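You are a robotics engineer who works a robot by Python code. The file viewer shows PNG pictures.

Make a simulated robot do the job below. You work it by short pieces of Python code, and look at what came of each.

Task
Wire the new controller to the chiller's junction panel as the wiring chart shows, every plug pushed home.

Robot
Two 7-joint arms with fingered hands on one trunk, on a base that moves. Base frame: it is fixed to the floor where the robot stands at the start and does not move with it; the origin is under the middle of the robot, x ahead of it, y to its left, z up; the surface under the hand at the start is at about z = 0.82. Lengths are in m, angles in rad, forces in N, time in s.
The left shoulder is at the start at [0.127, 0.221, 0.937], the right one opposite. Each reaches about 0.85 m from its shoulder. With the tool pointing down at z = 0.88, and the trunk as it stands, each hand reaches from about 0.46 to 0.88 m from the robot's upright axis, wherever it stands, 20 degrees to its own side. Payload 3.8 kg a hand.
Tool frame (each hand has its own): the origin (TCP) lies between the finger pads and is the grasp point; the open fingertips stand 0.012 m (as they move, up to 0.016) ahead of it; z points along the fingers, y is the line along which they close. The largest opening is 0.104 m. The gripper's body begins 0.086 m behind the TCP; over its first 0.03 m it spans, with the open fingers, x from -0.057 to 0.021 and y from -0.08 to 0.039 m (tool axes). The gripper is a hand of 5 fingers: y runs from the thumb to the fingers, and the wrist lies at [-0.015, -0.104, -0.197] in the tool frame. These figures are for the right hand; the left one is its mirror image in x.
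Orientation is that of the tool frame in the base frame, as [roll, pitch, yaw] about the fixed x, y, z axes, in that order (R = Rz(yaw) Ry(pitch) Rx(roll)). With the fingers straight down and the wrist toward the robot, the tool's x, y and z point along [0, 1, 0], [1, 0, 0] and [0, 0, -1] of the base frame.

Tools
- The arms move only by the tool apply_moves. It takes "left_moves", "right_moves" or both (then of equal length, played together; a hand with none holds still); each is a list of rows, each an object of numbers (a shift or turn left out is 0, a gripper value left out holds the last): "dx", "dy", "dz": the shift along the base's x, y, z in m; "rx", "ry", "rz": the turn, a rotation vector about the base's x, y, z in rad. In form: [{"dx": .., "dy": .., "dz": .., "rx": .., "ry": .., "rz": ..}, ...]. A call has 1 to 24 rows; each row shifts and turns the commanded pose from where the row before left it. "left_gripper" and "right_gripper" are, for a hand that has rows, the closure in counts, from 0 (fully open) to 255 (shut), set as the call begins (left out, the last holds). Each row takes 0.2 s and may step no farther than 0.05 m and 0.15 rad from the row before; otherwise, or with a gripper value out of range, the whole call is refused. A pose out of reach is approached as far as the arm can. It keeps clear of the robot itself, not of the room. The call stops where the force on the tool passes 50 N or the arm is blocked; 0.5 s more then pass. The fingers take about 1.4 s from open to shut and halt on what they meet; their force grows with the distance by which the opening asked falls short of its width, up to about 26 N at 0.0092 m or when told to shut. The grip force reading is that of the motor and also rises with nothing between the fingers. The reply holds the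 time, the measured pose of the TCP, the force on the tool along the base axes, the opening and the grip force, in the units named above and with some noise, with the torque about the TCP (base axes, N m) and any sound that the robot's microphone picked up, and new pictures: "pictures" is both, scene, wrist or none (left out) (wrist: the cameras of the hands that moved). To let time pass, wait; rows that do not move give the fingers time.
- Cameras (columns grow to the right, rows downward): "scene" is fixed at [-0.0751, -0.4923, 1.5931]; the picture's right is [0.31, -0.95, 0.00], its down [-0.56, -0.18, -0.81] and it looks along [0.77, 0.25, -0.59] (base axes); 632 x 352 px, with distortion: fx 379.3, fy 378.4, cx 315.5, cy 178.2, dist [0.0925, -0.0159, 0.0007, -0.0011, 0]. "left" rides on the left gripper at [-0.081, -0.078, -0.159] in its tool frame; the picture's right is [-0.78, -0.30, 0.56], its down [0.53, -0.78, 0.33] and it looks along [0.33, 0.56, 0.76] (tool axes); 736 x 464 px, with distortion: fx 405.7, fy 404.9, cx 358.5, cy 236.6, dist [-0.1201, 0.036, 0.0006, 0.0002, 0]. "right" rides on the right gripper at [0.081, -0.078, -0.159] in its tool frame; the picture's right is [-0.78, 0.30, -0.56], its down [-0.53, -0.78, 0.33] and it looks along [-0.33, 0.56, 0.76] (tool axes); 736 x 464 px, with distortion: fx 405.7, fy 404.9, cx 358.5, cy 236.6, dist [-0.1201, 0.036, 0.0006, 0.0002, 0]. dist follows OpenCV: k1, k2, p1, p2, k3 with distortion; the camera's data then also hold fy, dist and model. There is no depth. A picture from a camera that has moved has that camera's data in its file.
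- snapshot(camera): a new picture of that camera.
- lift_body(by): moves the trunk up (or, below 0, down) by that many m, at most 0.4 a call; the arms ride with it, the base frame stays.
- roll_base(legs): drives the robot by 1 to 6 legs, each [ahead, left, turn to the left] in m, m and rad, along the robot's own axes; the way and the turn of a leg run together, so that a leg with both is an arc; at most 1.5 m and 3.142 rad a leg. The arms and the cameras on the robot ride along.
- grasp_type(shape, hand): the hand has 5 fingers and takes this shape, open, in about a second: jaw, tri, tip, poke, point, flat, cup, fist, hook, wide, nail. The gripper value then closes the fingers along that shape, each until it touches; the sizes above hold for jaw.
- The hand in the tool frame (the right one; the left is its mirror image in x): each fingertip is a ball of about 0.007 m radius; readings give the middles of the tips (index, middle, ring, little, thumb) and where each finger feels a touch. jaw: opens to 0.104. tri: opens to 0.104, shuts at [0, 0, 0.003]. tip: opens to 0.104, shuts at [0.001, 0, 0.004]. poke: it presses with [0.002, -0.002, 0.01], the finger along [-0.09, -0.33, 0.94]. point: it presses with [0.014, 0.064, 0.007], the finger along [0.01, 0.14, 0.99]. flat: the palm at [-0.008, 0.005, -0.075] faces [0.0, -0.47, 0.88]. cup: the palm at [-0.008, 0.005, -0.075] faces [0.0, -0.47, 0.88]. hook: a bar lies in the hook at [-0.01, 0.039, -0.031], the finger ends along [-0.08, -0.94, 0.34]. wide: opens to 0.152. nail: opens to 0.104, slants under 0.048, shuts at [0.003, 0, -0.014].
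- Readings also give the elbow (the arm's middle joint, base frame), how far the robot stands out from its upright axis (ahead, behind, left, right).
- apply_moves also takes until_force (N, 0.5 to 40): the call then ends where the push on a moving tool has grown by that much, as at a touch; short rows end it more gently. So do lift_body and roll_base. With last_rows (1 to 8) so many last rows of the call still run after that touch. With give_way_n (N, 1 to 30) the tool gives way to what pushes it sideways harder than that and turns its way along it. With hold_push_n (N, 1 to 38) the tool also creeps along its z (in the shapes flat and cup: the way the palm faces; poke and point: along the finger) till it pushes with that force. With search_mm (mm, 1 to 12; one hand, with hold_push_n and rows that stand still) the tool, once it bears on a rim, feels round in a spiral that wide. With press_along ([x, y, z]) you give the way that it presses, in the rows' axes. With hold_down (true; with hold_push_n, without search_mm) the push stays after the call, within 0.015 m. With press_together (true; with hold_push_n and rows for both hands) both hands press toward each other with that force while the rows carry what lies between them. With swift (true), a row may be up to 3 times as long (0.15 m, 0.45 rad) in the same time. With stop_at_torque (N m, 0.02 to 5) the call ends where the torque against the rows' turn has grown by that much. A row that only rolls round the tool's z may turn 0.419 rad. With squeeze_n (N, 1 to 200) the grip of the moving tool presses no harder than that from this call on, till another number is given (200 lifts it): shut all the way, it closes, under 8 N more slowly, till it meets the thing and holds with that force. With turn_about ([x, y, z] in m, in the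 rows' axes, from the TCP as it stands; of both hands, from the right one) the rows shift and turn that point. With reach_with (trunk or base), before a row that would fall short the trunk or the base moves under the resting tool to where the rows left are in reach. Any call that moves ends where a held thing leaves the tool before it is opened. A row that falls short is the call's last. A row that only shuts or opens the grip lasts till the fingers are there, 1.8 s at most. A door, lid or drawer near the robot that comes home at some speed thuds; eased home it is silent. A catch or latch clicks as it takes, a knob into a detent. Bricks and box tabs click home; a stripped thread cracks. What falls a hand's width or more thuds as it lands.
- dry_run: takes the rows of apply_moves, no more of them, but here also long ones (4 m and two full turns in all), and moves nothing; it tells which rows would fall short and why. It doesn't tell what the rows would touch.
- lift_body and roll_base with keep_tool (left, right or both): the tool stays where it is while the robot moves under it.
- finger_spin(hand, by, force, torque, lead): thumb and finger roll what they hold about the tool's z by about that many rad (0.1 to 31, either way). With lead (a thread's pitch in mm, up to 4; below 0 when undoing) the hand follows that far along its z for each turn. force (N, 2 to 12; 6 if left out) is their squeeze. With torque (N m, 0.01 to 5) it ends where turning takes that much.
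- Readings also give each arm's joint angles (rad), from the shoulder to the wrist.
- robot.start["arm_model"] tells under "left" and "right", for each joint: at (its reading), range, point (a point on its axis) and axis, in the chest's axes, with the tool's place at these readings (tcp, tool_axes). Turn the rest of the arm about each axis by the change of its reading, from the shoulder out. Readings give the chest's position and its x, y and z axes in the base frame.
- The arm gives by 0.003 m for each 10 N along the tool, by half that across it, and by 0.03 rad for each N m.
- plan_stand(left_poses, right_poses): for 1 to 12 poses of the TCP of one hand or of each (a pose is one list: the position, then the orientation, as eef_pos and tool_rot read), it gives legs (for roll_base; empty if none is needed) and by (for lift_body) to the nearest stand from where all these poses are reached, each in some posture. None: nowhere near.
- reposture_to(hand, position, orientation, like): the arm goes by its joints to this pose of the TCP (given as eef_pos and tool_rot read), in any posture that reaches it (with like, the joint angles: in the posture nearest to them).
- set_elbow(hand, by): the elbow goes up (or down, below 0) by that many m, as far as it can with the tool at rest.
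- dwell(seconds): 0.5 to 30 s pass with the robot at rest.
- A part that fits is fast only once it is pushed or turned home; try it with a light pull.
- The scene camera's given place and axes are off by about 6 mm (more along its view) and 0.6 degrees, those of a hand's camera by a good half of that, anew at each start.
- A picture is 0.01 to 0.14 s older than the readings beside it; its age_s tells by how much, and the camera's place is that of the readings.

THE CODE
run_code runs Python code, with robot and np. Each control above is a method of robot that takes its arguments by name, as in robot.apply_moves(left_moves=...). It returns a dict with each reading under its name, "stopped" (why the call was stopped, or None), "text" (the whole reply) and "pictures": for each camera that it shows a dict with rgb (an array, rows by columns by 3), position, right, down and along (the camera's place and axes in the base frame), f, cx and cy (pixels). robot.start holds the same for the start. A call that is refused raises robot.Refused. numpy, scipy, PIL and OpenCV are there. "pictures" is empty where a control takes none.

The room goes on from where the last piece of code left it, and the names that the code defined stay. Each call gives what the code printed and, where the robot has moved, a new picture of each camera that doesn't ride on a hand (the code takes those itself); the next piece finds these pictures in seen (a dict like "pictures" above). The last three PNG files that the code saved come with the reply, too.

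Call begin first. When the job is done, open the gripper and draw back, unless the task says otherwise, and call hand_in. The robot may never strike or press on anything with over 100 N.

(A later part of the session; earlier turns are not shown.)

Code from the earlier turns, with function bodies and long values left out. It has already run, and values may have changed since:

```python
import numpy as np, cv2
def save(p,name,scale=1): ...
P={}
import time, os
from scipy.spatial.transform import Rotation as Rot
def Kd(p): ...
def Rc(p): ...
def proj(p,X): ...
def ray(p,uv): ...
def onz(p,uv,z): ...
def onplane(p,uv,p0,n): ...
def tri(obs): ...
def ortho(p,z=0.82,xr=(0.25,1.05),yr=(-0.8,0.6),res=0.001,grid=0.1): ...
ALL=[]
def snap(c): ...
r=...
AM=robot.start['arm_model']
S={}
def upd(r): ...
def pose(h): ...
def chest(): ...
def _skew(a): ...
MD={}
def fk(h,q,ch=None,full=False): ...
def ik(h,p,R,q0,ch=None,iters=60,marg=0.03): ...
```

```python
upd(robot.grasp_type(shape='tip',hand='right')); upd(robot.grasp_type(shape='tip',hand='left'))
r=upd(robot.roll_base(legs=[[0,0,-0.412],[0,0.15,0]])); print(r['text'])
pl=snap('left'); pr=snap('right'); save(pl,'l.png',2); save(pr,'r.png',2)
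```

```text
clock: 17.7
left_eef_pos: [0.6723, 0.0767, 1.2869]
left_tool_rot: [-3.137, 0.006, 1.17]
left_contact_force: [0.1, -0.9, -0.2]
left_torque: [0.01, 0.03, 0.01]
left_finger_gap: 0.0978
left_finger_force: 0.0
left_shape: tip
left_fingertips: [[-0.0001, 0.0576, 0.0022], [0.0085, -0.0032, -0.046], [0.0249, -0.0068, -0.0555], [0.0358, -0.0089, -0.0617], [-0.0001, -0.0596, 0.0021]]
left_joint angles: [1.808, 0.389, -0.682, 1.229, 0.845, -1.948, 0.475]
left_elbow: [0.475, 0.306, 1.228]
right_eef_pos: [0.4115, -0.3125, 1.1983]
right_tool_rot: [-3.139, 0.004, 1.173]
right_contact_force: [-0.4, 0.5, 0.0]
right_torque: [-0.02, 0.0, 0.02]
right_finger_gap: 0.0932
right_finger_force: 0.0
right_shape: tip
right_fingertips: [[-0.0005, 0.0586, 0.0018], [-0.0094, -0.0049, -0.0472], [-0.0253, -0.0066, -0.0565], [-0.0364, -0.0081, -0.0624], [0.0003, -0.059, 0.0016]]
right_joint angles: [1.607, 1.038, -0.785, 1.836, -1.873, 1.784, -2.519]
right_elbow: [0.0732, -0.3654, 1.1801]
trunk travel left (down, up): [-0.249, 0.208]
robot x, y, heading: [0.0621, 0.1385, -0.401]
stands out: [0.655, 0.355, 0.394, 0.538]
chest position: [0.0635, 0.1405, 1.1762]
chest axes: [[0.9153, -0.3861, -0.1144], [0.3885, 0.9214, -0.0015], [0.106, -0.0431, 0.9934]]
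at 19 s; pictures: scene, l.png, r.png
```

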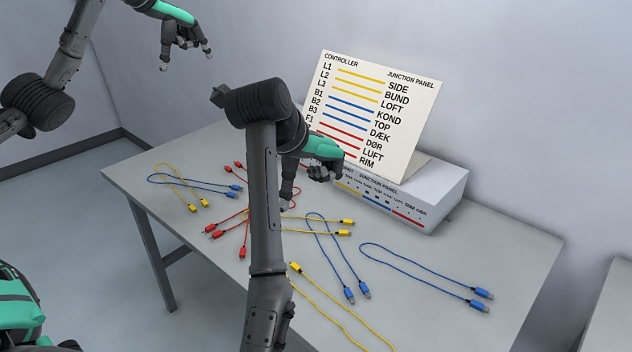

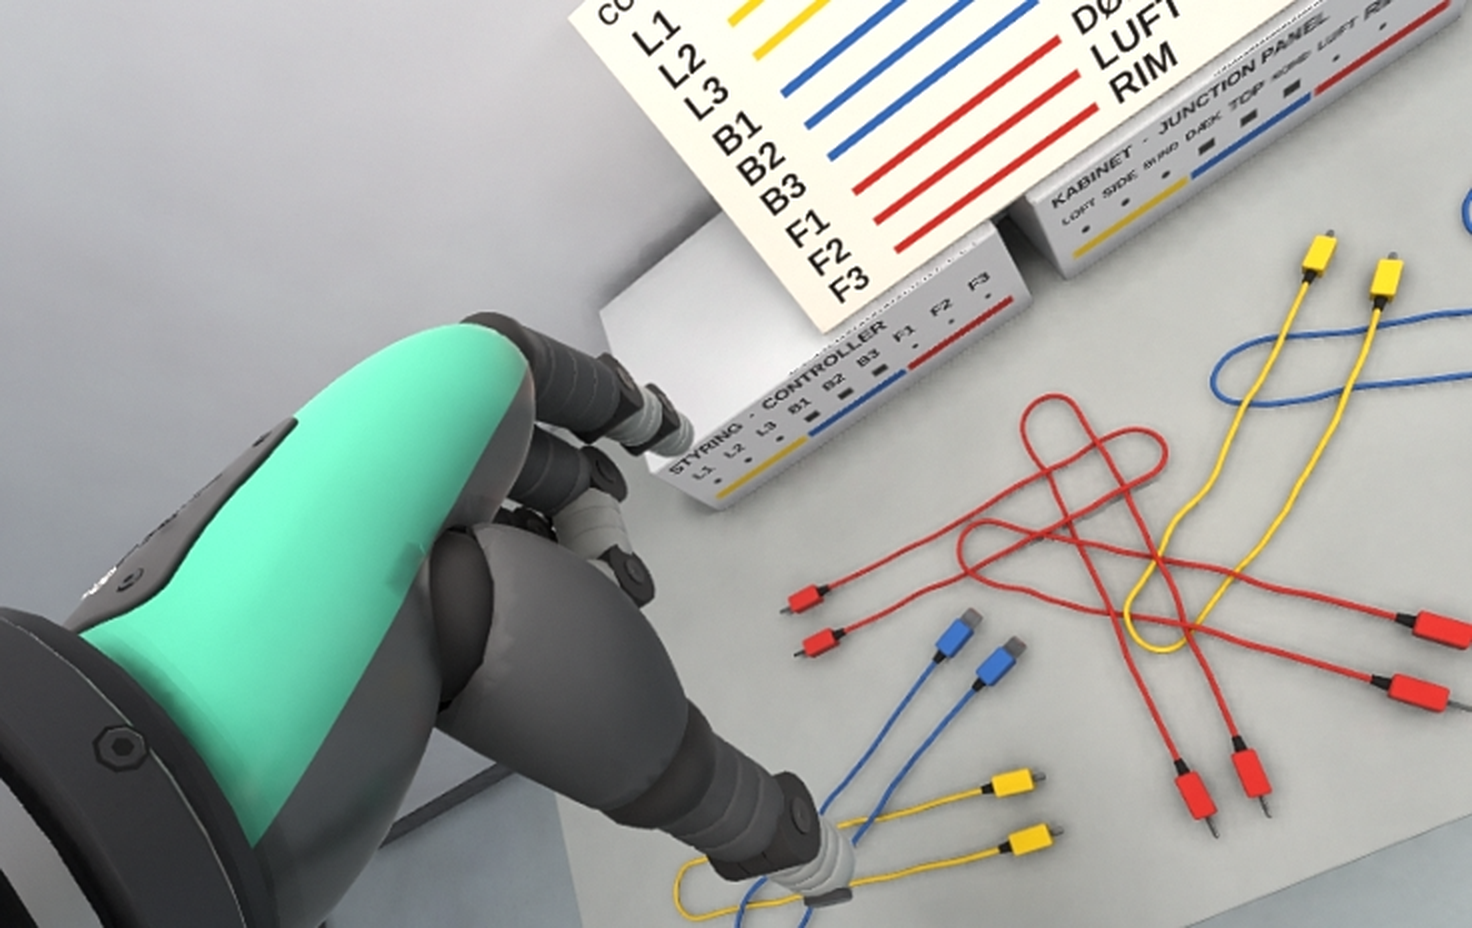

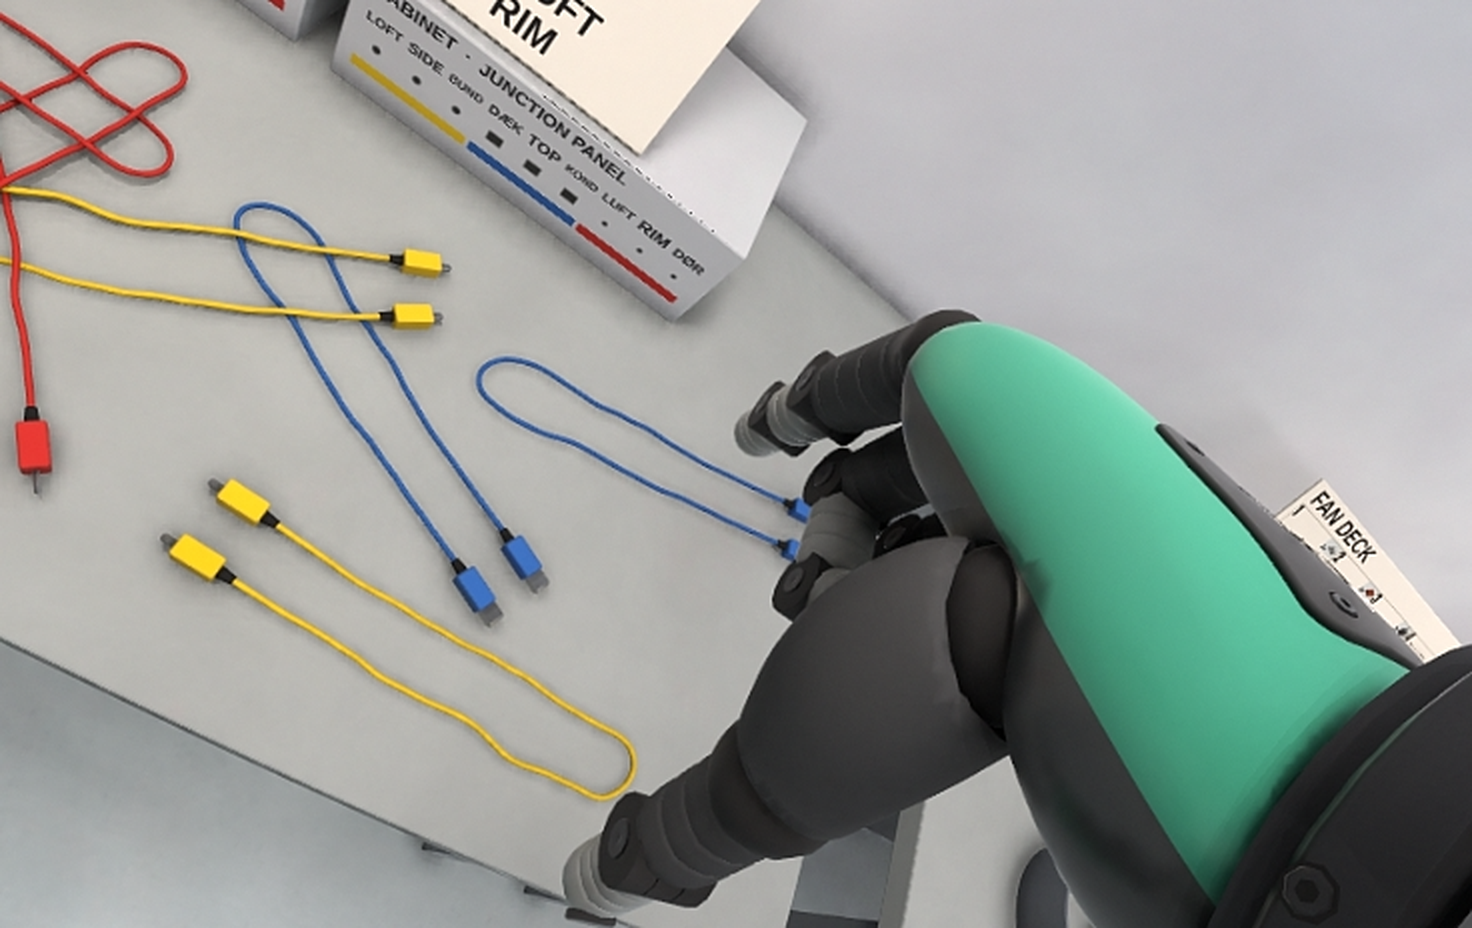

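```python
sc=P['scene']
h2=lambda x,y:(np.array([x,y])+0.5)/2-0.5
h3=lambda x,y:(np.array([x,y])+0.5)/3-0.5
F={
'LOFT':[(pl,h2(1086,229)),(pr,h2(376,49)),(P['right'],h2(737,70))],
'KOND':[(pl,h2(1292,88)),(pr,h2(568,196)),(P['right'],h2(905,302))],
'RIM':[(pl,h2(1382,26)),(pr,h2(639,250))],
'L1':[(pl,h2(717,481)),(P['left'],h2(778,90)),(sc,h3(781,417))],
'Jbl':[(pl,h2(1067,279)),(pr,h2(331,68)),(P['right'],h2(670,84))],
'Jbr':[(pr,h2(674,321)),(sc,h3(1284,703))],
'Jtr':[(pr,h2(744,258)),(sc,h3(1302,616))],
'Jtrb':[(pr,h2(807,120)),(sc,h3(1407,511))],
'Cbl':[(pl,h2(718,510)),(P['left'],h2(776,143))],
'Ctl':[(pl,h2(650,470)),(P['left'],h2(697,46)),(sc,h3(764,364))],
'chart_bl':[(pl,h2(825,334)),(sc,h3(882,409))],
'chart_tl':[(pl,h2(568,18)),(sc,h3(968,148))],
'chart_br':[(pr,h2(641,153)),(sc,h3(1199,552)),(P['right'],h2(1021,272))],
}
th=-0.412
for k,o in F.items():
    X,e=tri(o); print(k,X, 'uv %.4f %.4f'%(X[0]*np.cos(th)+X[1]*np.sin(th),-X[0]*np.sin(th)+X[1]*np.cos(th)),e)
```

```text
LOFT [ 0.8872 -0.2385  0.881 ] uv 0.9085 0.1367 [array([-0.6,  2.1]), array([1.8, 2. ]), array([ 1.6, -2.4])]
KOND [ 0.8199 -0.4018  0.8784] uv 0.9122 -0.0399 [array([-0.8,  2.9]), array([1.7, 1.3]), array([ 1.8, -1.9])]
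RIM [ 0.7901 -0.4628  0.8853] uv 0.9093 -0.1077 [array([0.1, 1.9]), array([ 1.3, -0.8])]
L1 [1.0534 0.1005 0.8642] uv 0.9250 0.5139 [array([-1.4, -2.9]), array([ 0.3, -1.7]), array([-1.6,  1.5])]
Jbl [ 0.8987 -0.2128  0.8348] uv 0.9088 0.1649 [array([-0.5,  2.4]), array([1.8, 1.9]), array([ 1.9, -2.3])]
Jbr [ 0.807  -0.5538  0.7917] uv 0.9612 -0.1843 [array([ 1.6, -1.6]), array([-0.8,  1.2])]
Jtr [ 0.8053 -0.5525  0.9065] uv 0.9591 -0.1838 [array([ 0.9, -1.1]), array([-0.4,  0.8])]
Jtrb [ 1.023  -0.6449  0.9034] uv 1.1956 -0.1813 [array([ 0.3, -0.4]), array([-0.1,  0.3])]
Cbl [1.0596 0.129  0.8198] uv 0.9193 0.5425 [array([ 0.2, -0.2]), array([-0.3,  0.1])]
Ctl [1.0752 0.1273 0.9235] uv 0.9342 0.5472 [array([-1.9, -2.5]), array([ 0.5, -2. ]), array([-1.4,  1.6])]
chart_bl [ 0.9988 -0.0597  0.9345] uv 0.9392 0.3452 [array([-1.3, -4.1]), array([-1.5,  1.4])]
chart_tl [ 1.1522 -0.1178  1.192 ] uv 1.1029 0.3534 [array([-2.3, -2.9]), array([-0.4,  1.5])]
chart_br [ 0.8584 -0.4478  0.9207] uv 0.9659 -0.0666 [array([ 3.6, -0.6]), array([-0.9,  0.3]), array([-2.7, -0.2])]
at 19 s; pictures: none, as the robot has not moved
```

```python
TH=-0.412
RW=Rot.from_euler('z',TH).as_matrix()
def B(w): return np.array(w,float)@RW.T
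def Wf(b): return np.array(b,float)@RW
def toolR(h,psi,tilt,roll=0.0):
    # psi: plug direction in table frame (deg), tilt deg; returns base-frame R
    a=np.array([np.cos(np.radians(psi)),np.sin(np.radians(psi)),0]); up=np.array([0,0,1.]); t=np.radians(tilt)
    z=-np.cos(t)*up+np.sin(t)*a; x=np.cos(t)*a+np.sin(t)*up
    if h=='left': x=-x
    R=np.array([x,np.cross(z,x),z]).T
    R=Rot.from_rotvec(a*np.radians(roll)).as_matrix()@R
    return RW@R
def mkch(u,v,cfg,yaw=0):
    dx,z,pit=cfg
    Ry=RW@Rot.from_euler('z',yaw).as_matrix()
    return B([u,v,0])+Ry@np.array([dx,0,z]), Ry@Rot.from_euler('y',pit).as_matrix()
CA=(0.095,0.952,0.428); CB=(0.009,1.1765,0.116); CM=(0.055,1.065,0.27)
qR0=np.array(S['right_joint angles']); qL0=np.array(S['left_joint angles'])
rng=np.random.default_rng(0)
def bestik(h,p,R,ch,n=8,seeds=()):
    m=MD[h]; out=[]
    for q0 in list(seeds)+[m['lo']+(m['hi']-m['lo'])*rng.uniform(0.15,0.85,7) for _ in range(n)]:
        q,e,mg,pts=ik(h,p,R,q0,ch)
        if e<0.002: out.append((mg,q,pts))
    out.sort(key=lambda t:-t[0]); return out
for cfg in [CA,CM,CB]:
  for u in [0.1,0.18]:
    for dv in [-0.1,-0.25,-0.4]:
        ch=mkch(u,0,cfg)
        o=bestik('right',B([0.9,dv,0.87]),toolR('right',0,25),ch,n=5,seeds=[qR0])
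        print(cfg,u,dv,[(round(m,2),np.round(q,1),np.round(Wf(pts[3]),2)) for m,q,pts in o[:1]])
```

```text
(0.095, 0.952, 0.428) 0.1 -0.1 [(np.float64(0.13), array([ 2.2, -0.3, -1.8,  0.2, -2. ,  1.6, -1. ]), array([ 0.5 , -0.12,  0.99]))]
(0.095, 0.952, 0.428) 0.1 -0.25 [(np.float64(0.39), array([ 2.3,  0.3, -1.9,  0.9, -2. ,  1.6, -0.9]), array([ 0.51, -0.28,  1.02]))]
(0.095, 0.952, 0.428) 0.1 -0.4 [(np.float64(0.52), array([ 2.3,  0.6, -1.8,  0.9, -2.1,  1.5, -1.1]), array([ 0.48, -0.36,  1.  ]))]
(0.095, 0.952, 0.428) 0.18 -0.1 [(np.float64(0.25), array([ 2.5,  0.1, -2. ,  1.2, -1.7,  1.8, -0.6]), array([ 0.58, -0.24,  1.06]))]
(0.095, 0.952, 0.428) 0.18 -0.25 [(np.float64(0.28), array([ 2.5,  0.6, -1.9,  1.4, -1.9,  1.7, -0.7]), array([ 0.55, -0.36,  1.04]))]
(0.095, 0.952, 0.428) 0.18 -0.4 [(np.float64(0.36), array([ 2.4,  0.9, -1.8,  1.4, -2.1,  1.6, -1. ]), array([ 0.51, -0.43,  1.  ]))]
(0.055, 1.065, 0.27) 0.1 -0.1 []
(0.055, 1.065, 0.27) 0.1 -0.25 [(np.float64(0.48), array([ 1.8,  0.2, -1.5,  0.5,  0.8, -1.5,  2.1]), array([ 0.49, -0.24,  1.05]))]
(0.055, 1.065, 0.27) 0.1 -0.4 [(np.float64(0.48), array([ 1.6,  0.2, -0.4,  0.5, -0.2, -1.4,  1.7]), array([ 0.48, -0.28,  1.  ]))]
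(0.055, 1.065, 0.27) 0.18 -0.1 [(np.float64(0.37), array([ 2. ,  0.1, -2. ,  1. , -1.9,  1.6, -0.5]), array([ 0.56, -0.22,  1.1 ]))]
(0.055, 1.065, 0.27) 0.18 -0.25 [(np.float64(0.45), array([ 2. ,  0.5, -1.9,  1.3, -2.1,  1.6, -0.6]), array([ 0.54, -0.33,  1.1 ]))]
(0.055, 1.065, 0.27) 0.18 -0.4 [(np.float64(0.57), array([ 2. ,  0.8, -1.8,  1.3, -2.2,  1.4, -0.9]), array([ 0.5 , -0.41,  1.08]))]
(0.009, 1.1765, 0.116) 0.1 -0.1 []
(0.009, 1.1765, 0.116) 0.1 -0.25 []
(0.009, 1.1765, 0.116) 0.1 -0.4 []
(0.009, 1.1765, 0.116) 0.18 -0.1 []
(0.009, 1.1765, 0.116) 0.18 -0.25 [(np.float64(0.65), array([ 1.6,  0.3, -1.9,  0.8, -2.2,  1.3, -0.7]), array([ 0.52, -0.27,  1.14]))]
(0.009, 1.1765, 0.116) 0.18 -0.4 [(np.float64(0.68), array([ 1.6,  0.5, -1.9,  0.8, -2.2,  1.2, -0.9]), array([ 0.49, -0.35,  1.14]))]
at 19 s; pictures: none, as the robot has not moved
```

```python
def rows_between(p0,R0,p1,R1,step=0.03,rstep=0.1,nmin=1):
    d=np.array(p1)-p0; rv=Rot.from_matrix(R1@R0.T).as_rotvec()
    n=max(nmin,int(np.ceil(np.linalg.norm(d)/step)),int(np.ceil(np.linalg.norm(rv)/rstep)))
    return [dict(dx=d[0]/n,dy=d[1]/n,dz=d[2]/n,rx=rv[0]/n,ry=rv[1]/n,rz=rv[2]/n) for _ in range(n)]
def perr(h,p,R):
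    p0,R0=pose(h); return np.array(p)-p0, Rot.from_matrix(R@R0.T).as_rotvec()
def mv(h,rows,grip=None,**kw):
    a={h+'_moves':[{k:float(v) for k,v in r.items()} for r in rows]}
    if grip is not None: a[h+'_gripper']=int(grip)
    r=upd(robot.apply_moves(**a,**kw))
    return r
def extra(r):
    keys=set(k for k in r.keys())
    return [l for l in r['text'].split('\n') if l.split(':')[0] not in keys]
def goto(h,p,R=None,step=0.03,rstep=0.1,grip=None,fix=1,quiet=False,**kw):
    p0,R0=pose(h)
    if R is None: R=R0
    rows=rows_between(p0,R0,p,R,step,rstep)
    for i in range(0,len(rows),24):
        r=mv(h,rows[i:i+24],grip,**kw)
        if r['stopped']: print('STOP',r['stopped']); return r
    for k in range(fix):
        dp,dr=perr(h,p,R)
        if np.linalg.norm(dp)<0.0012 and np.linalg.norm(dr)<0.008: break
        if np.linalg.norm(dp)>0.02 or np.linalg.norm(dr)>0.1: break
        r=mv(h,rows_between(*pose(h),p,R),grip,**kw)
    dp,dr=perr(h,p,R)
    if not quiet or np.linalg.norm(dp)>0.003 or np.linalg.norm(dr)>0.02: print(h,'at',Wf(pose(h)[0]),'err mm',np.round(Wf(dp)*1e3,1),'rot',np.round(dr,3),'F',S[h+'_contact_force'],'q',np.round(S[h+'_joint angles'],2),extra(r))
    return r
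def dry(h,p,R):
    p0,R0=pose(h)
    r=robot.dry_run(**{h+'_moves':[{k:float(v) for k,v in r.items()} for r in rows_between(p0,R0,p,R,0.2,0.6)]})
    return r
def base():
    x,y,a=S['robot x, y, heading']; w=Wf([x,y,0]); return w[0],w[1],a-TH
print(base(), Wf(pose('left')[0]), Wf(pose('right')[0]))
# look back with the right hand: plug direction = 180
tgt=B([0.45,-0.25,1.15]); Rt=toolR('right',170,10)
r=dry('right',tgt,Rt); print(r)
```

```text
(np.float64(0.0014422581353580222), np.float64(0.1517780612983016), 0.010999999999999954) [0.5853 0.3395 1.2869] [ 0.5022 -0.1216  1.1983]
{'stopped': None, 'text': 'right hand would fall short: row 1, 2, 3 (row 1: joint 7 at its end (1 is at the shoulder); short by 0.006 m and 0.052 rad; another posture of the arm reaches the last pose; with reach_with the robot looks for a place from which the rows are in reach)\nright fingertips at the last pose, as now bent (base frame): [[0.344, -0.361, 1.148], [0.324, -0.423, 1.195], [0.337, -0.435, 1.201], [0.346, -0.442, 1.205], [0.279, -0.459, 1.148]]', 'right hand would fall short': 'row 1, 2, 3 (row 1: joint 7 at its end (1 is at the shoulder); short by 0.006 m and 0.052 rad; another posture of the arm reaches the last pose; with reach_with the robot looks for a place from which the rows are in reach)', 'right fingertips at the last pose, as now bent (base frame)': [[0.344, -0.361, 1.148], [0.324, -0.423, 1.195], [0.337, -0.435, 1.201], [0.346, -0.442, 1.205], [0.279, -0.459, 1.148]], 'pictures': {}}
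at 21 s; pictures: scene
```

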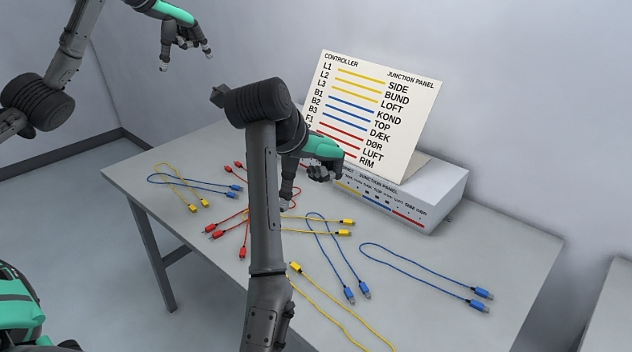

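```python
def eul(R): return [float(x) for x in Rot.from_matrix(R).as_euler('xyz')]
q=np.array(S['right_joint angles']); q2=q.copy(); q2[4]+=np.pi; q2[5]*=-1; q2[6]+=np.pi
tgt=B([0.45,-0.25,1.2]); Rt=toolR('right',120,10)
qq,e,mg,pts=ik('right',tgt,Rt,q2); print(qq,e,mg)
try:
    r=upd(robot.reposture_to(hand='right',position=[float(x) for x in tgt],orientation=eul(Rt),like=[float(x) for x in qq])); print(r['text'])
except robot.Refused as ex: print('refused',ex)
```

```text
[ 1.7201  1.3954 -0.949   1.5182  1.9094 -1.6526 -0.1971] 2.0043143684311998e-08 0.35453304969626487
clock: 28.0
left_eef_pos: [0.6711, 0.0741, 1.287]
left_tool_rot: [-3.138, 0.004, 1.17]
left_contact_force: [-0.5, 0.3, -0.7]
left_torque: [-0.01, -0.01, 0.02]
left_finger_gap: 0.0978
left_finger_force: 0.0
left_shape: tip
left_fingertips: [[-0.0001, 0.0576, 0.0022], [0.0085, -0.0032, -0.046], [0.0249, -0.0068, -0.0555], [0.0358, -0.0089, -0.0617], [-0.0001, -0.0596, 0.0021]]
left_joint angles: [1.768, 0.391, -0.667, 1.251, 0.827, -1.943, 0.475]
left_elbow: [0.4742, 0.3079, 1.2319]
right_eef_pos: [0.3133, -0.4097, 1.2006]
right_tool_rot: [3.141, -0.177, 1.685]
right_contact_force: [0.5, -0.8, 0.7]
right_torque: [0.05, 0.04, -0.02]
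right_finger_gap: 0.0932
right_finger_force: 0.0
right_shape: tip
right_fingertips: [[-0.0005, 0.0586, 0.0018], [-0.0094, -0.0049, -0.0472], [-0.0253, -0.0066, -0.0565], [-0.0364, -0.0081, -0.0624], [0.0003, -0.059, 0.0016]]
right_joint angles: [1.482, 1.372, -0.707, 1.531, 1.866, -1.667, -0.19]
right_elbow: [-0.0252, -0.3701, 1.19]
trunk travel left (down, up): [-0.249, 0.208]
robot x, y, heading: [0.062, 0.1381, -0.401]
stands out: [0.655, 0.355, 0.393, 0.561]
chest position: [0.0595, 0.14, 1.1856]
chest axes: [[0.9163, -0.3866, -0.1048], [0.3888, 0.9213, 0.0001], [0.0965, -0.0409, 0.9945]]
at 28 s; pictures: scene
```

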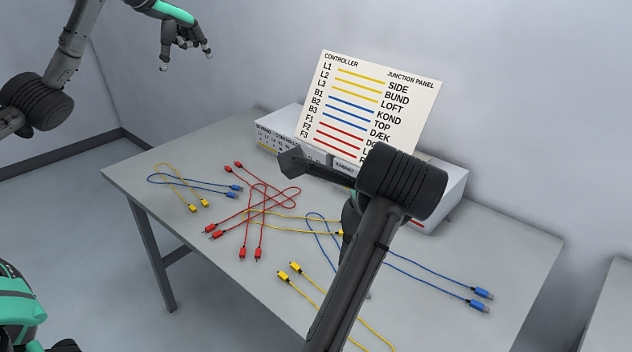

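```python
tgt=B([0.36,-0.2,1.1]); Rt=toolR('right',215,0)
print(dry('right',tgt,Rt)['text'])
goto('right',tgt,Rt)
p=snap('right'); save(p,'r.png',2)
```

```text
every row is in reach
right fingertips at the last pose, as now bent (base frame): [[0.237, -0.269, 1.097], [0.258, -0.329, 1.147], [0.274, -0.329, 1.156], [0.285, -0.328, 1.162], [0.26, -0.385, 1.098]]
right at [ 0.3598 -0.1993  1.1009] err mm [ 0.2 -0.7 -0.9] rot [0.004 0.002 0.005] F [-0.5, 0.6, -0.7] q [ 1.6   1.37 -1.15  1.69  2.29 -2.01 -1.57] []
at 35 s; pictures: scene, r.png
```

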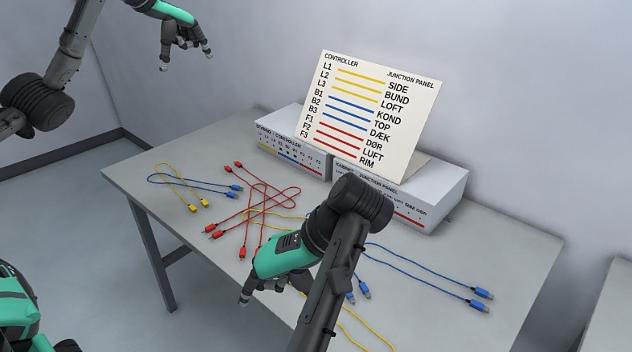

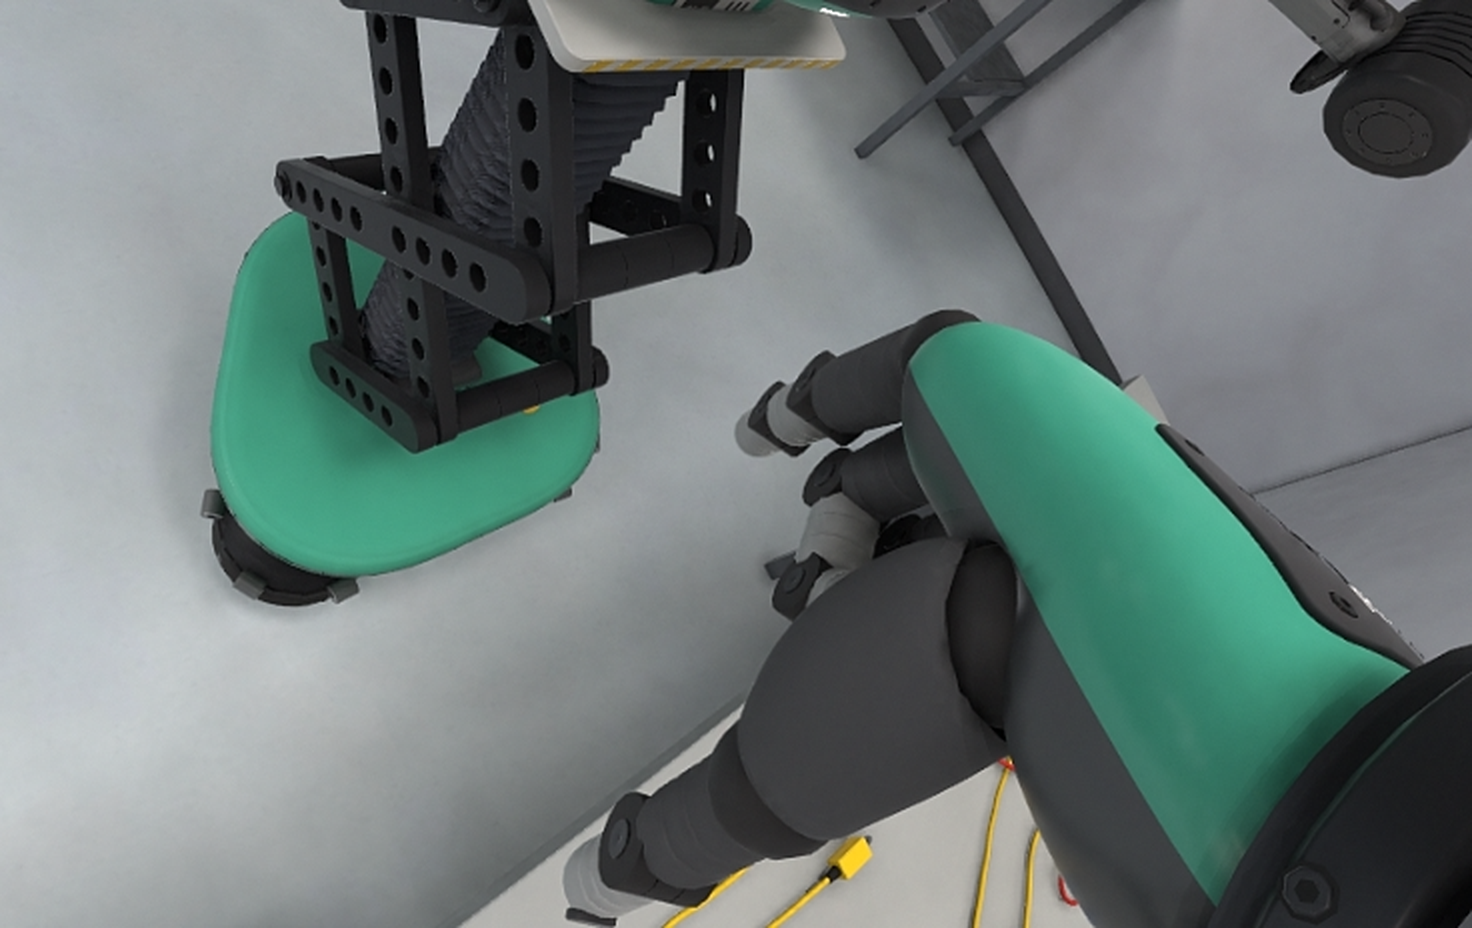

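```python
pa=p
goto('right',B([0.45,-0.12,1.05]),toolR('right',215,10))
pb=snap('right'); save(pb,'r.png',2)
```

```text
right at [ 0.4496 -0.1193  1.052 ] err mm [ 0.4 -0.7 -2. ] rot [-0.003  0.003  0.008] F [-0.2, 0.5, 0.4] q [ 1.58  0.92 -1.25  1.35  2.13 -2.   -1.47] []
at 40 s; pictures: scene, r.png
```

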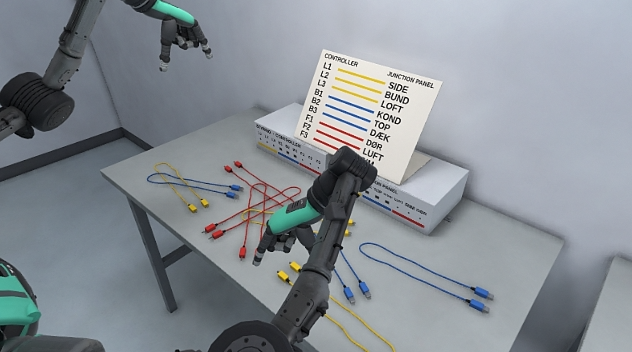

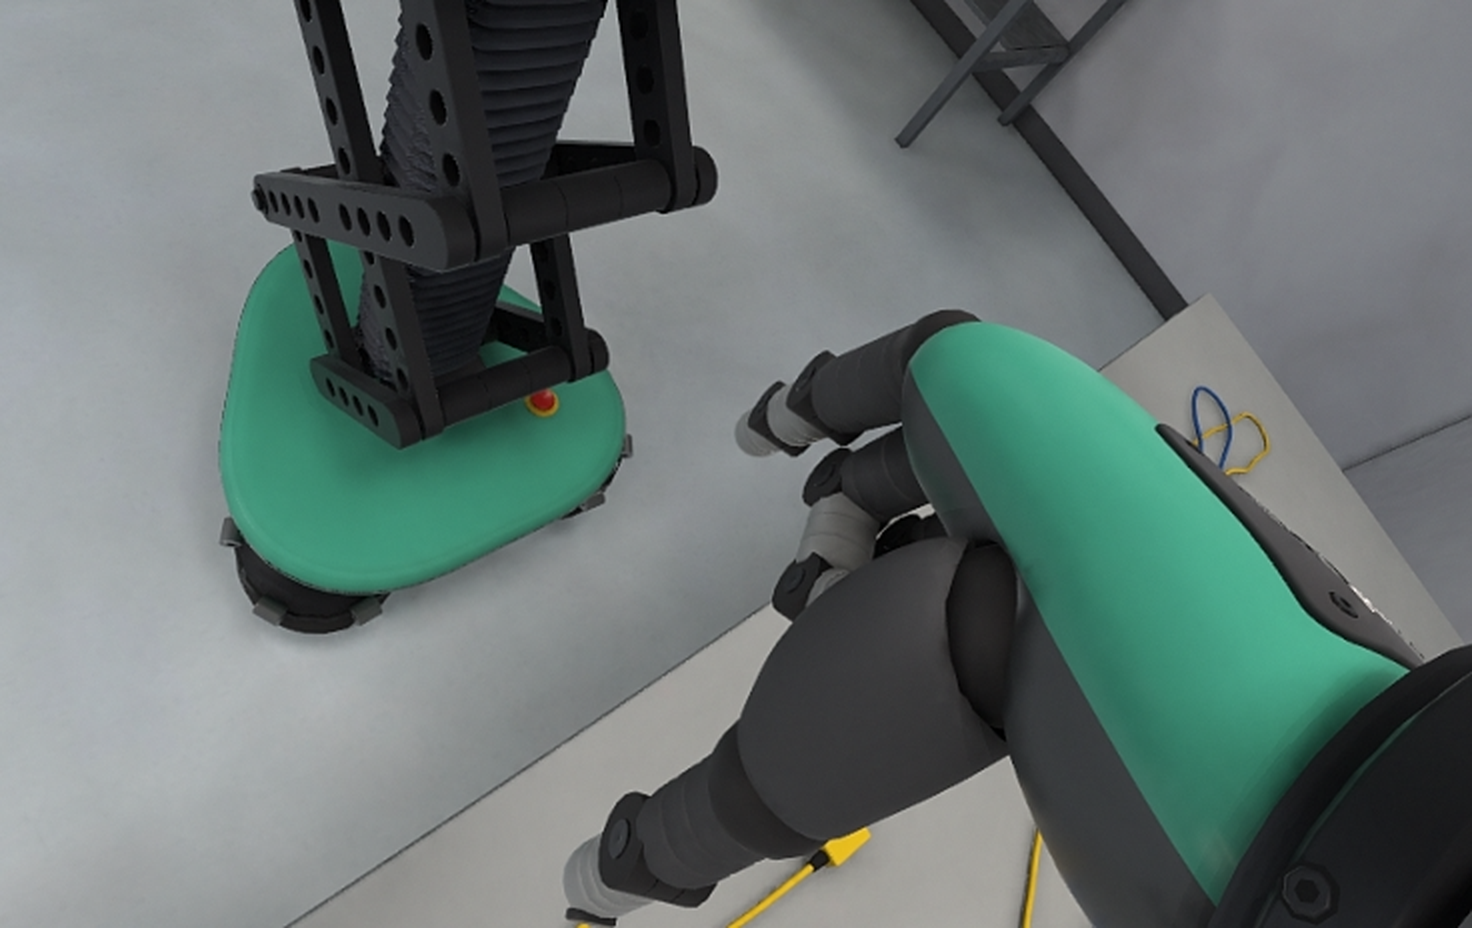

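```python
for k,(a,b) in {'kneeL':((750,238),(716,172)),'kneeR':((535,316),(450,266)),'baseR':((343,592),(368,612)),'baseL':((563,494),(593,500)),'hole':((478,272),(405,232))}.items():
    X,e=tri([(pa,h2(*a)),(pb,h2(*b))]); print(k,Wf(X),e)
print(Wf(onz(pb,[h2(290,925),h2(770,604),h2(1100,370),h2(1210,295)],0.82)))
print(Wf(onz(pa,[h2(460,925),h2(738,700)],0.82)))
for z in [0.8,0.9,1.0]: print(z,Wf(onz(pa,[h2(580,72),h2(845,62)],z)))
print(base(),Wf(chest()[0]))
```

```text
kneeL [0.1192 0.2839 0.7636] [array([ 0.5, -0.5]), array([-0.5,  0.6])]
kneeR [0.1475 0.0161 0.768 ] [array([-1.2,  1.6]), array([ 1.1, -1.8])]
baseR [ 0.2003 -0.0318  0.1475] [array([ 0.4, -0.6]), array([-0.3,  0.6])]
baseL [0.2034 0.3067 0.1865] [array([ 0.1, -0.2]), array([-0.1,  0.2])]
hole [0.0812 0.0188 0.7239] [array([-0.4,  0.5]), array([ 0.3, -0.5])]
[[ 0.4595 -0.2338  0.82  ]
 [ 0.4556  0.049   0.82  ]
 [ 0.4474  0.4956  0.82  ]
 [ 0.4464  0.7988  0.82  ]]
[[ 0.4588 -0.2251  0.82  ]
 [ 0.4506 -0.0147  0.82  ]]
0.8 [[-0.0449  0.1507  0.8   ]
 [-0.0574  0.5445  0.8   ]]
0.9 [[0.0385 0.0501 0.9   ]
 [0.0287 0.3579 0.9   ]]
1.0 [[ 0.1219 -0.0505  1.    ]
 [ 0.1149  0.1712  1.    ]]
(np.float64(0.0014191708897433371), np.float64(0.15133144403588336), 0.010999999999999954) [-0.0008  0.1524  1.185 ]
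at 40 s; pictures: none, as the robot has not moved
```

```python
goto('right',B([0.48,-0.2,1.15]),toolR('right',90,0))
def base_to(u,v,yaw=0.0,**kw):
    u0,v0,a=base(); d=Rot.from_euler('z',-a).as_matrix()@np.array([u-u0,v-v0,0])
    da=yaw-a
    legs=[[float(d[0]),float(d[1]),0.0]]
    if abs(da)>0.03: legs.append([0,0,float(da)])
    r=upd(robot.roll_base(legs=legs,**kw)); print('base',np.round(base(),3),r['stopped'],extra(r)); return r
base_to(0.19,0.19)
pl=snap('left'); pr=snap('right'); save(pl,'l.png',2); save(pr,'r.png',2)
print(Wf(pose('left')[0]),Wf(pose('right')[0]))
```

```text
right at [ 0.4803 -0.2022  1.1475] err mm [-0.3  2.2  2.5] rot [-0.002  0.001 -0.003] F [-0.6, -0.2, 0.2] q [ 1.66  1.42 -1.06  1.94  1.43 -1.47  0.51] []
base [0.184 0.191 0.014] None []
[0.7706 0.3763 1.2863] [ 0.6685 -0.1629  1.1478]
at 51 s; pictures: scene, l.png, r.png
```

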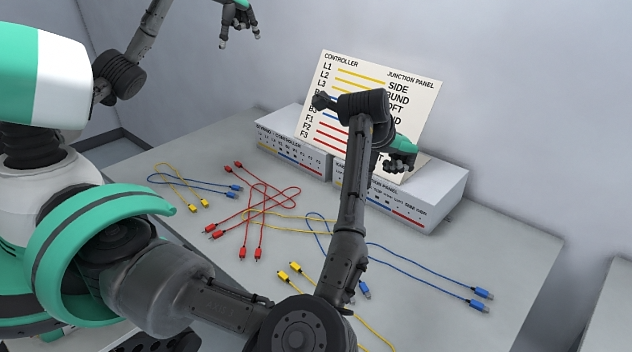

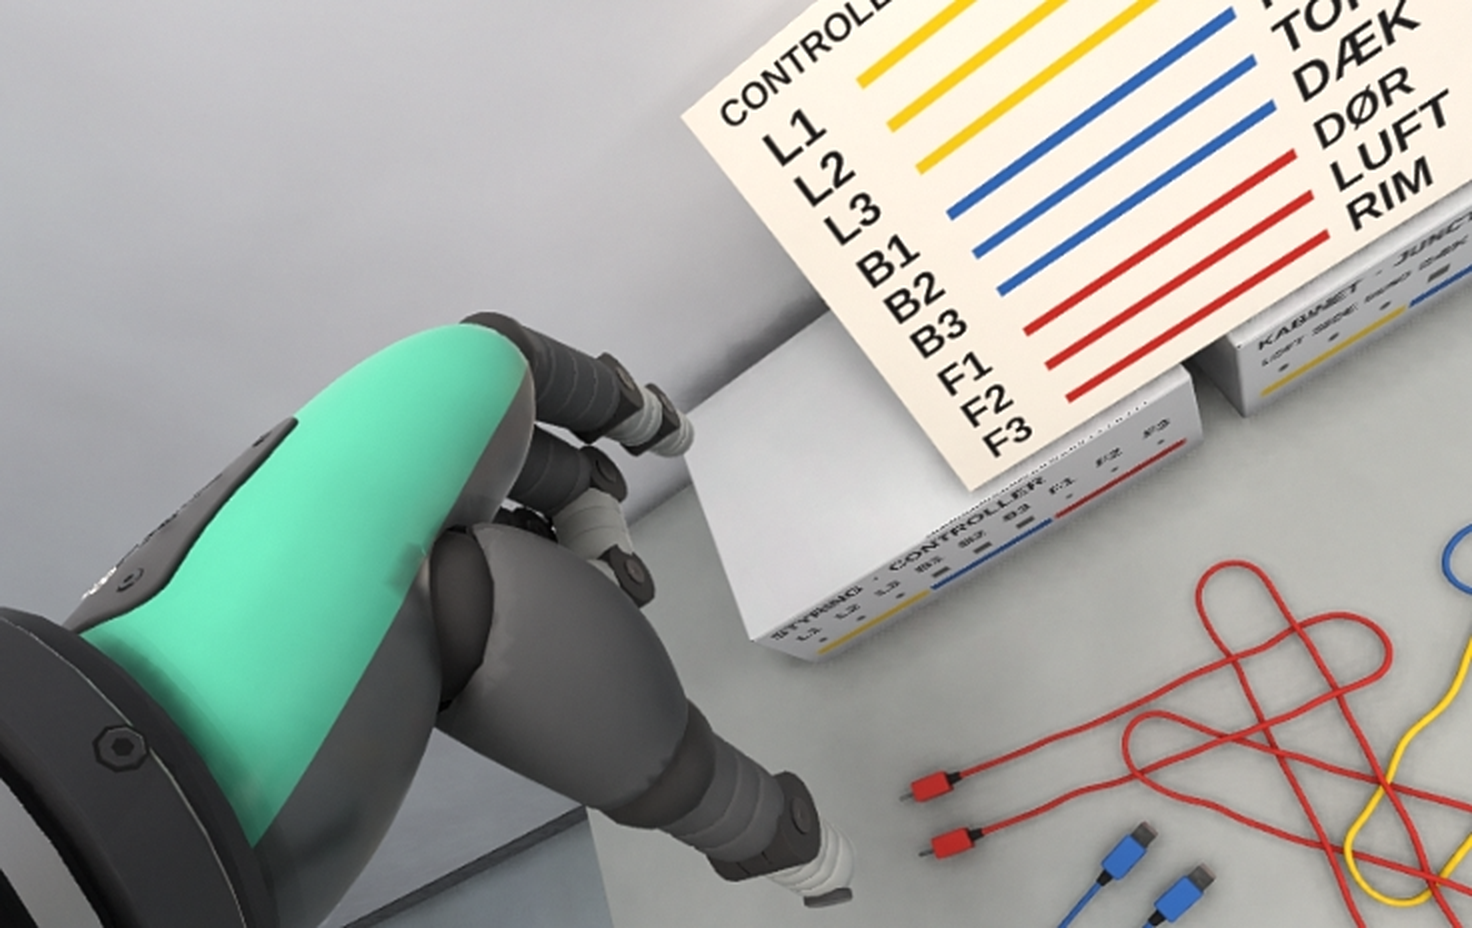

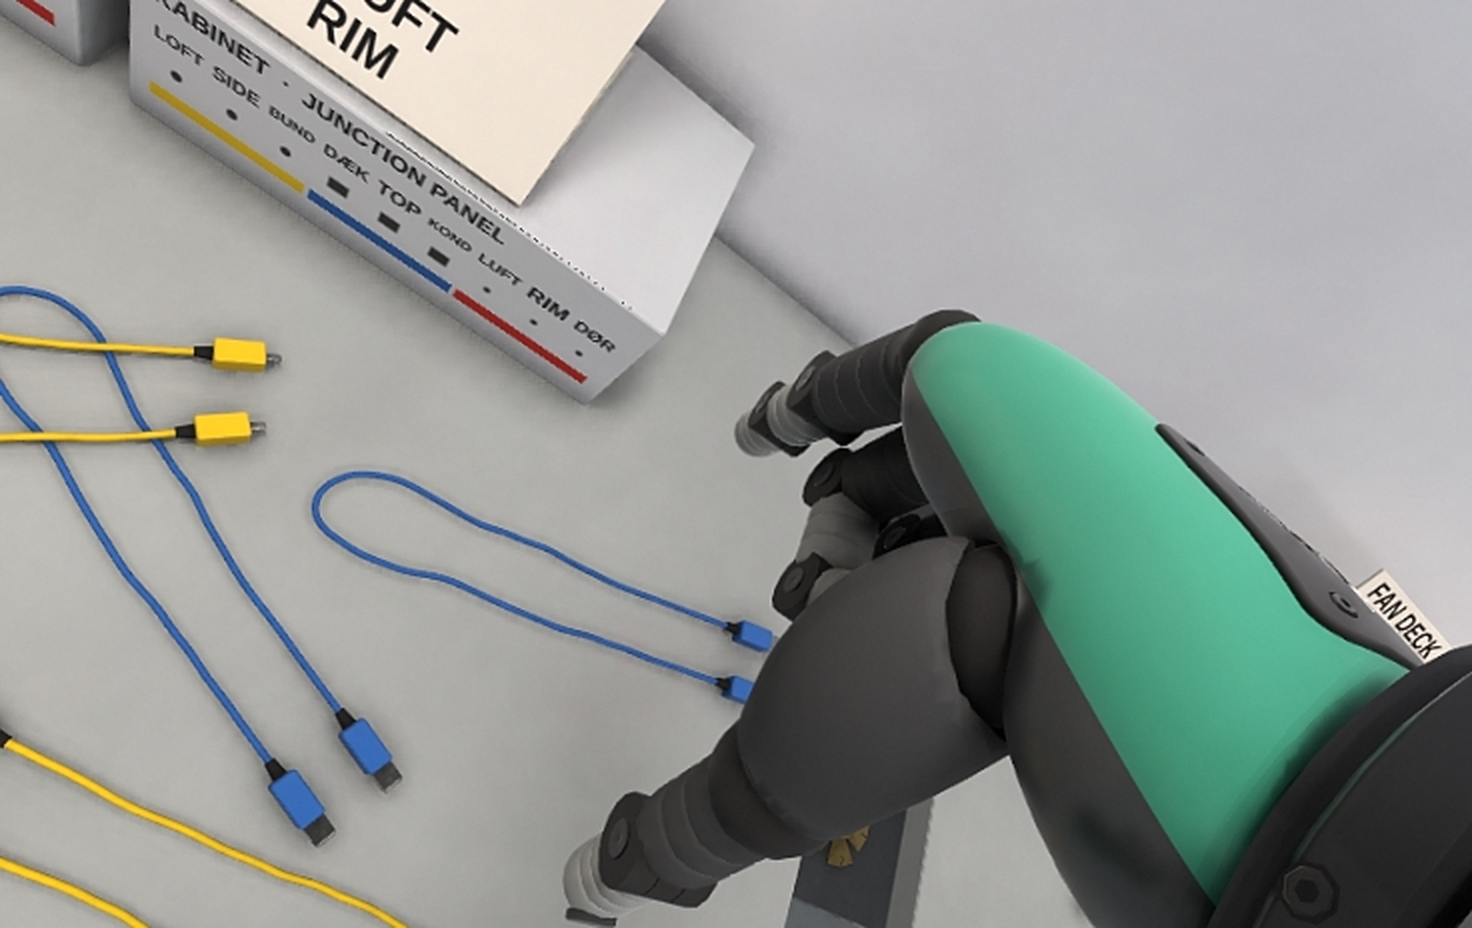

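```python
CAL=[pl,pr]
def snap(c,still=True):
    r=robot.snapshot(camera=c); p=r['pictures'][c]
    if c!='scene':
        p['tcp'],p['R']=pose(c); p['q']=np.array(S[c+'_joint angles']); p['base']=base()
    p['cam']=c; ALL.append(p); return p
goto('left',B([0.58,0.62,1.2]),toolR('left',-90,0))
r=upd(robot.lift_body(by=-0.07)); print(Wf(chest()[0]),S['stands out'],extra(r))
views=[((0.76,-0.08,0.95),90,0,-20),((0.78,0.10,0.93),90,0,-20),((0.76,0.28,0.94),90,0,-20),((0.78,0.25,0.93),45,25,0),((0.80,0.05,0.93),0,30,0),((0.84,-0.05,0.91),0,25,0),((0.72,-0.15,0.97),130,0,-10)]
q=np.array(S['right_joint angles'])
for w,ps,t,ro in views:
    q,e,mg,pts=ik('right',B(w),toolR('right',ps,t,ro),q); print(w,np.round(q,2),round(e,4),round(mg,2),np.round(Wf(pts[3]),2))
```

```text
left at [0.5799 0.6203 1.2005] err mm [ 0.1 -0.3 -0.5] rot [ 0.003 -0.001 -0.004] F [-0.3, 0.1, 0.4] q [ 1.61  1.62 -0.78  1.92  1.63 -1.61  0.31] []
[0.2116 0.1912 1.105 ] [0.544, 0.387, 0.575, 0.577] []
(0.76, -0.08, 0.95) [ 0.96  1.27 -0.68  2.15  0.71 -1.08  0.9 ] 0.0 0.36 [ 0.35 -0.3   1.04]
(0.78, 0.1, 0.93) [ 1.24  0.7  -1.05  2.03  0.37 -1.43  1.1 ] 0.0 0.49 [ 0.47 -0.2   0.99]
(0.76, 0.28, 0.94) [ 1.6   0.21 -1.43  1.72  0.43 -1.58  1.42] 0.0 0.43 [ 0.54 -0.06  1.05]
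(0.78, 0.25, 0.93) [ 1.75  0.22 -1.54  1.58  0.79 -1.65  2.27] 0.0 0.36 [ 0.54 -0.06  1.09]
(0.8, 0.05, 0.93) [ 1.92  0.46 -1.77  1.61  1.01 -1.86  2.83] 0.0 0.15 [ 0.53 -0.13  1.13]
(0.84, -0.05, 0.91) [ 1.83  0.63 -1.69  1.49  0.91 -1.75  2.55] 0.0 0.26 [ 0.51 -0.17  1.11]
(0.72, -0.15, 0.97) [ 1.8   1.5  -1.46  1.79  1.96 -0.95 -0.49] 0.0 0.72 [ 0.31 -0.32  1.1 ]
at 58 s; pictures: scene
```

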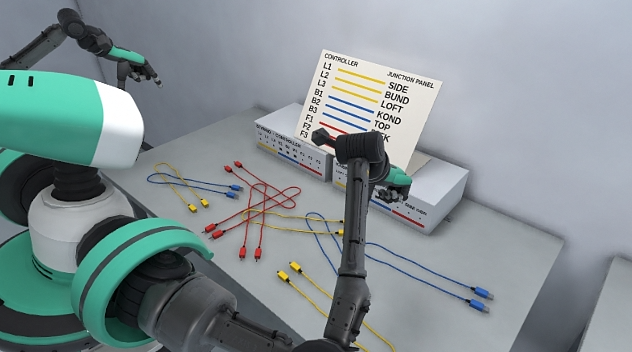

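```python
def montage(ims,cols=2,scale=1):
    ims=[i['rgb'] if isinstance(i,dict) else i for i in ims]
    H=max(i.shape[0] for i in ims); W=max(i.shape[1] for i in ims); rows=(len(ims)+cols-1)//cols
    M=np.zeros((rows*H,cols*W,3),np.uint8)
    for k,i in enumerate(ims): M[k//cols*H:k//cols*H+i.shape[0],k%cols*W:k%cols*W+i.shape[1]]=i
    return M
def still(h,n=2):
    r=mv(h,[{}]*n); return r
VR=[]
for w,ps,t,ro in views:
    r=goto('right',B(w),toolR('right',ps,t,ro)); print('  elbow',Wf(S['right_elbow']))
    if r['stopped']: break
    still('right'); VR.append(snap('right'))
save(montage(VR[:4]),'a.png'); save(montage(VR[4:]),'b.png')
```

```text
right at [ 0.759  -0.0814  0.9518] err mm [ 1.   1.4 -1.8] rot [ 0.002 -0.001  0.004] F [0.5, 0.0, 0.4] q [ 0.92  1.26 -0.63  2.16  0.7  -1.1   0.89] []
  elbow [ 0.3434 -0.3002  1.0333]
right at [0.7806 0.1008 0.9299] err mm [-0.6 -0.8  0.1] rot [-0.001 -0.001 -0.006] F [-0.4, -0.4, -0.1] q [ 1.12  0.64 -0.91  2.03  0.31 -1.47  1.  ] []
  elbow [ 0.4655 -0.184   0.9631]
right at [0.7594 0.2805 0.9381] err mm [ 0.6 -0.5  1.9] rot [ 0.003 -0.004  0.007] F [-0.3, 0.5, -0.5] q [ 1.27  0.1  -1.11  1.72  0.1  -1.67  1.13] []
  elbow [ 0.5192 -0.0293  0.9661]
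right at [0.7802 0.2487 0.9304] err mm [-0.2  1.3 -0.4] rot [-0.004  0.001  0.002] F [0.5, 0.8, -0.5] q [ 1.14 -0.02 -0.86  1.59  0.01 -1.89  1.72] []
  elbow [0.5018 0.0015 0.9403]
right at [0.8008 0.0509 0.9294] err mm [-0.8 -0.9  0.6] rot [ 0.001  0.003 -0.002] F [0.9, 0.2, -1.0] q [ 0.89 -0.16 -0.38  1.62 -0.75 -2.01  1.72] []
  elbow [0.4551 0.0303 0.8942]
right at [ 0.8395 -0.0512  0.91  ] err mm [ 0.5  1.2 -0. ] rot [0.003 0.004 0.001] F [-0.5, -0.8, 1.4] q [ 0.97  0.06 -0.28  1.5  -0.52 -1.93  1.67] []
  elbow [ 0.4768 -0.0371  0.9061]
right at [ 0.7207 -0.1498  0.9698] err mm [-0.7 -0.2  0.2] rot [-0.    -0.01   0.004] F [0.6, 0.2, 0.5] q [ 0.68  0.81  0.18  1.79  1.3  -1.62 -0.44] []
  elbow [ 0.3731 -0.2436  0.9355]
at 89 s; pictures: scene, a.png, b.png
```

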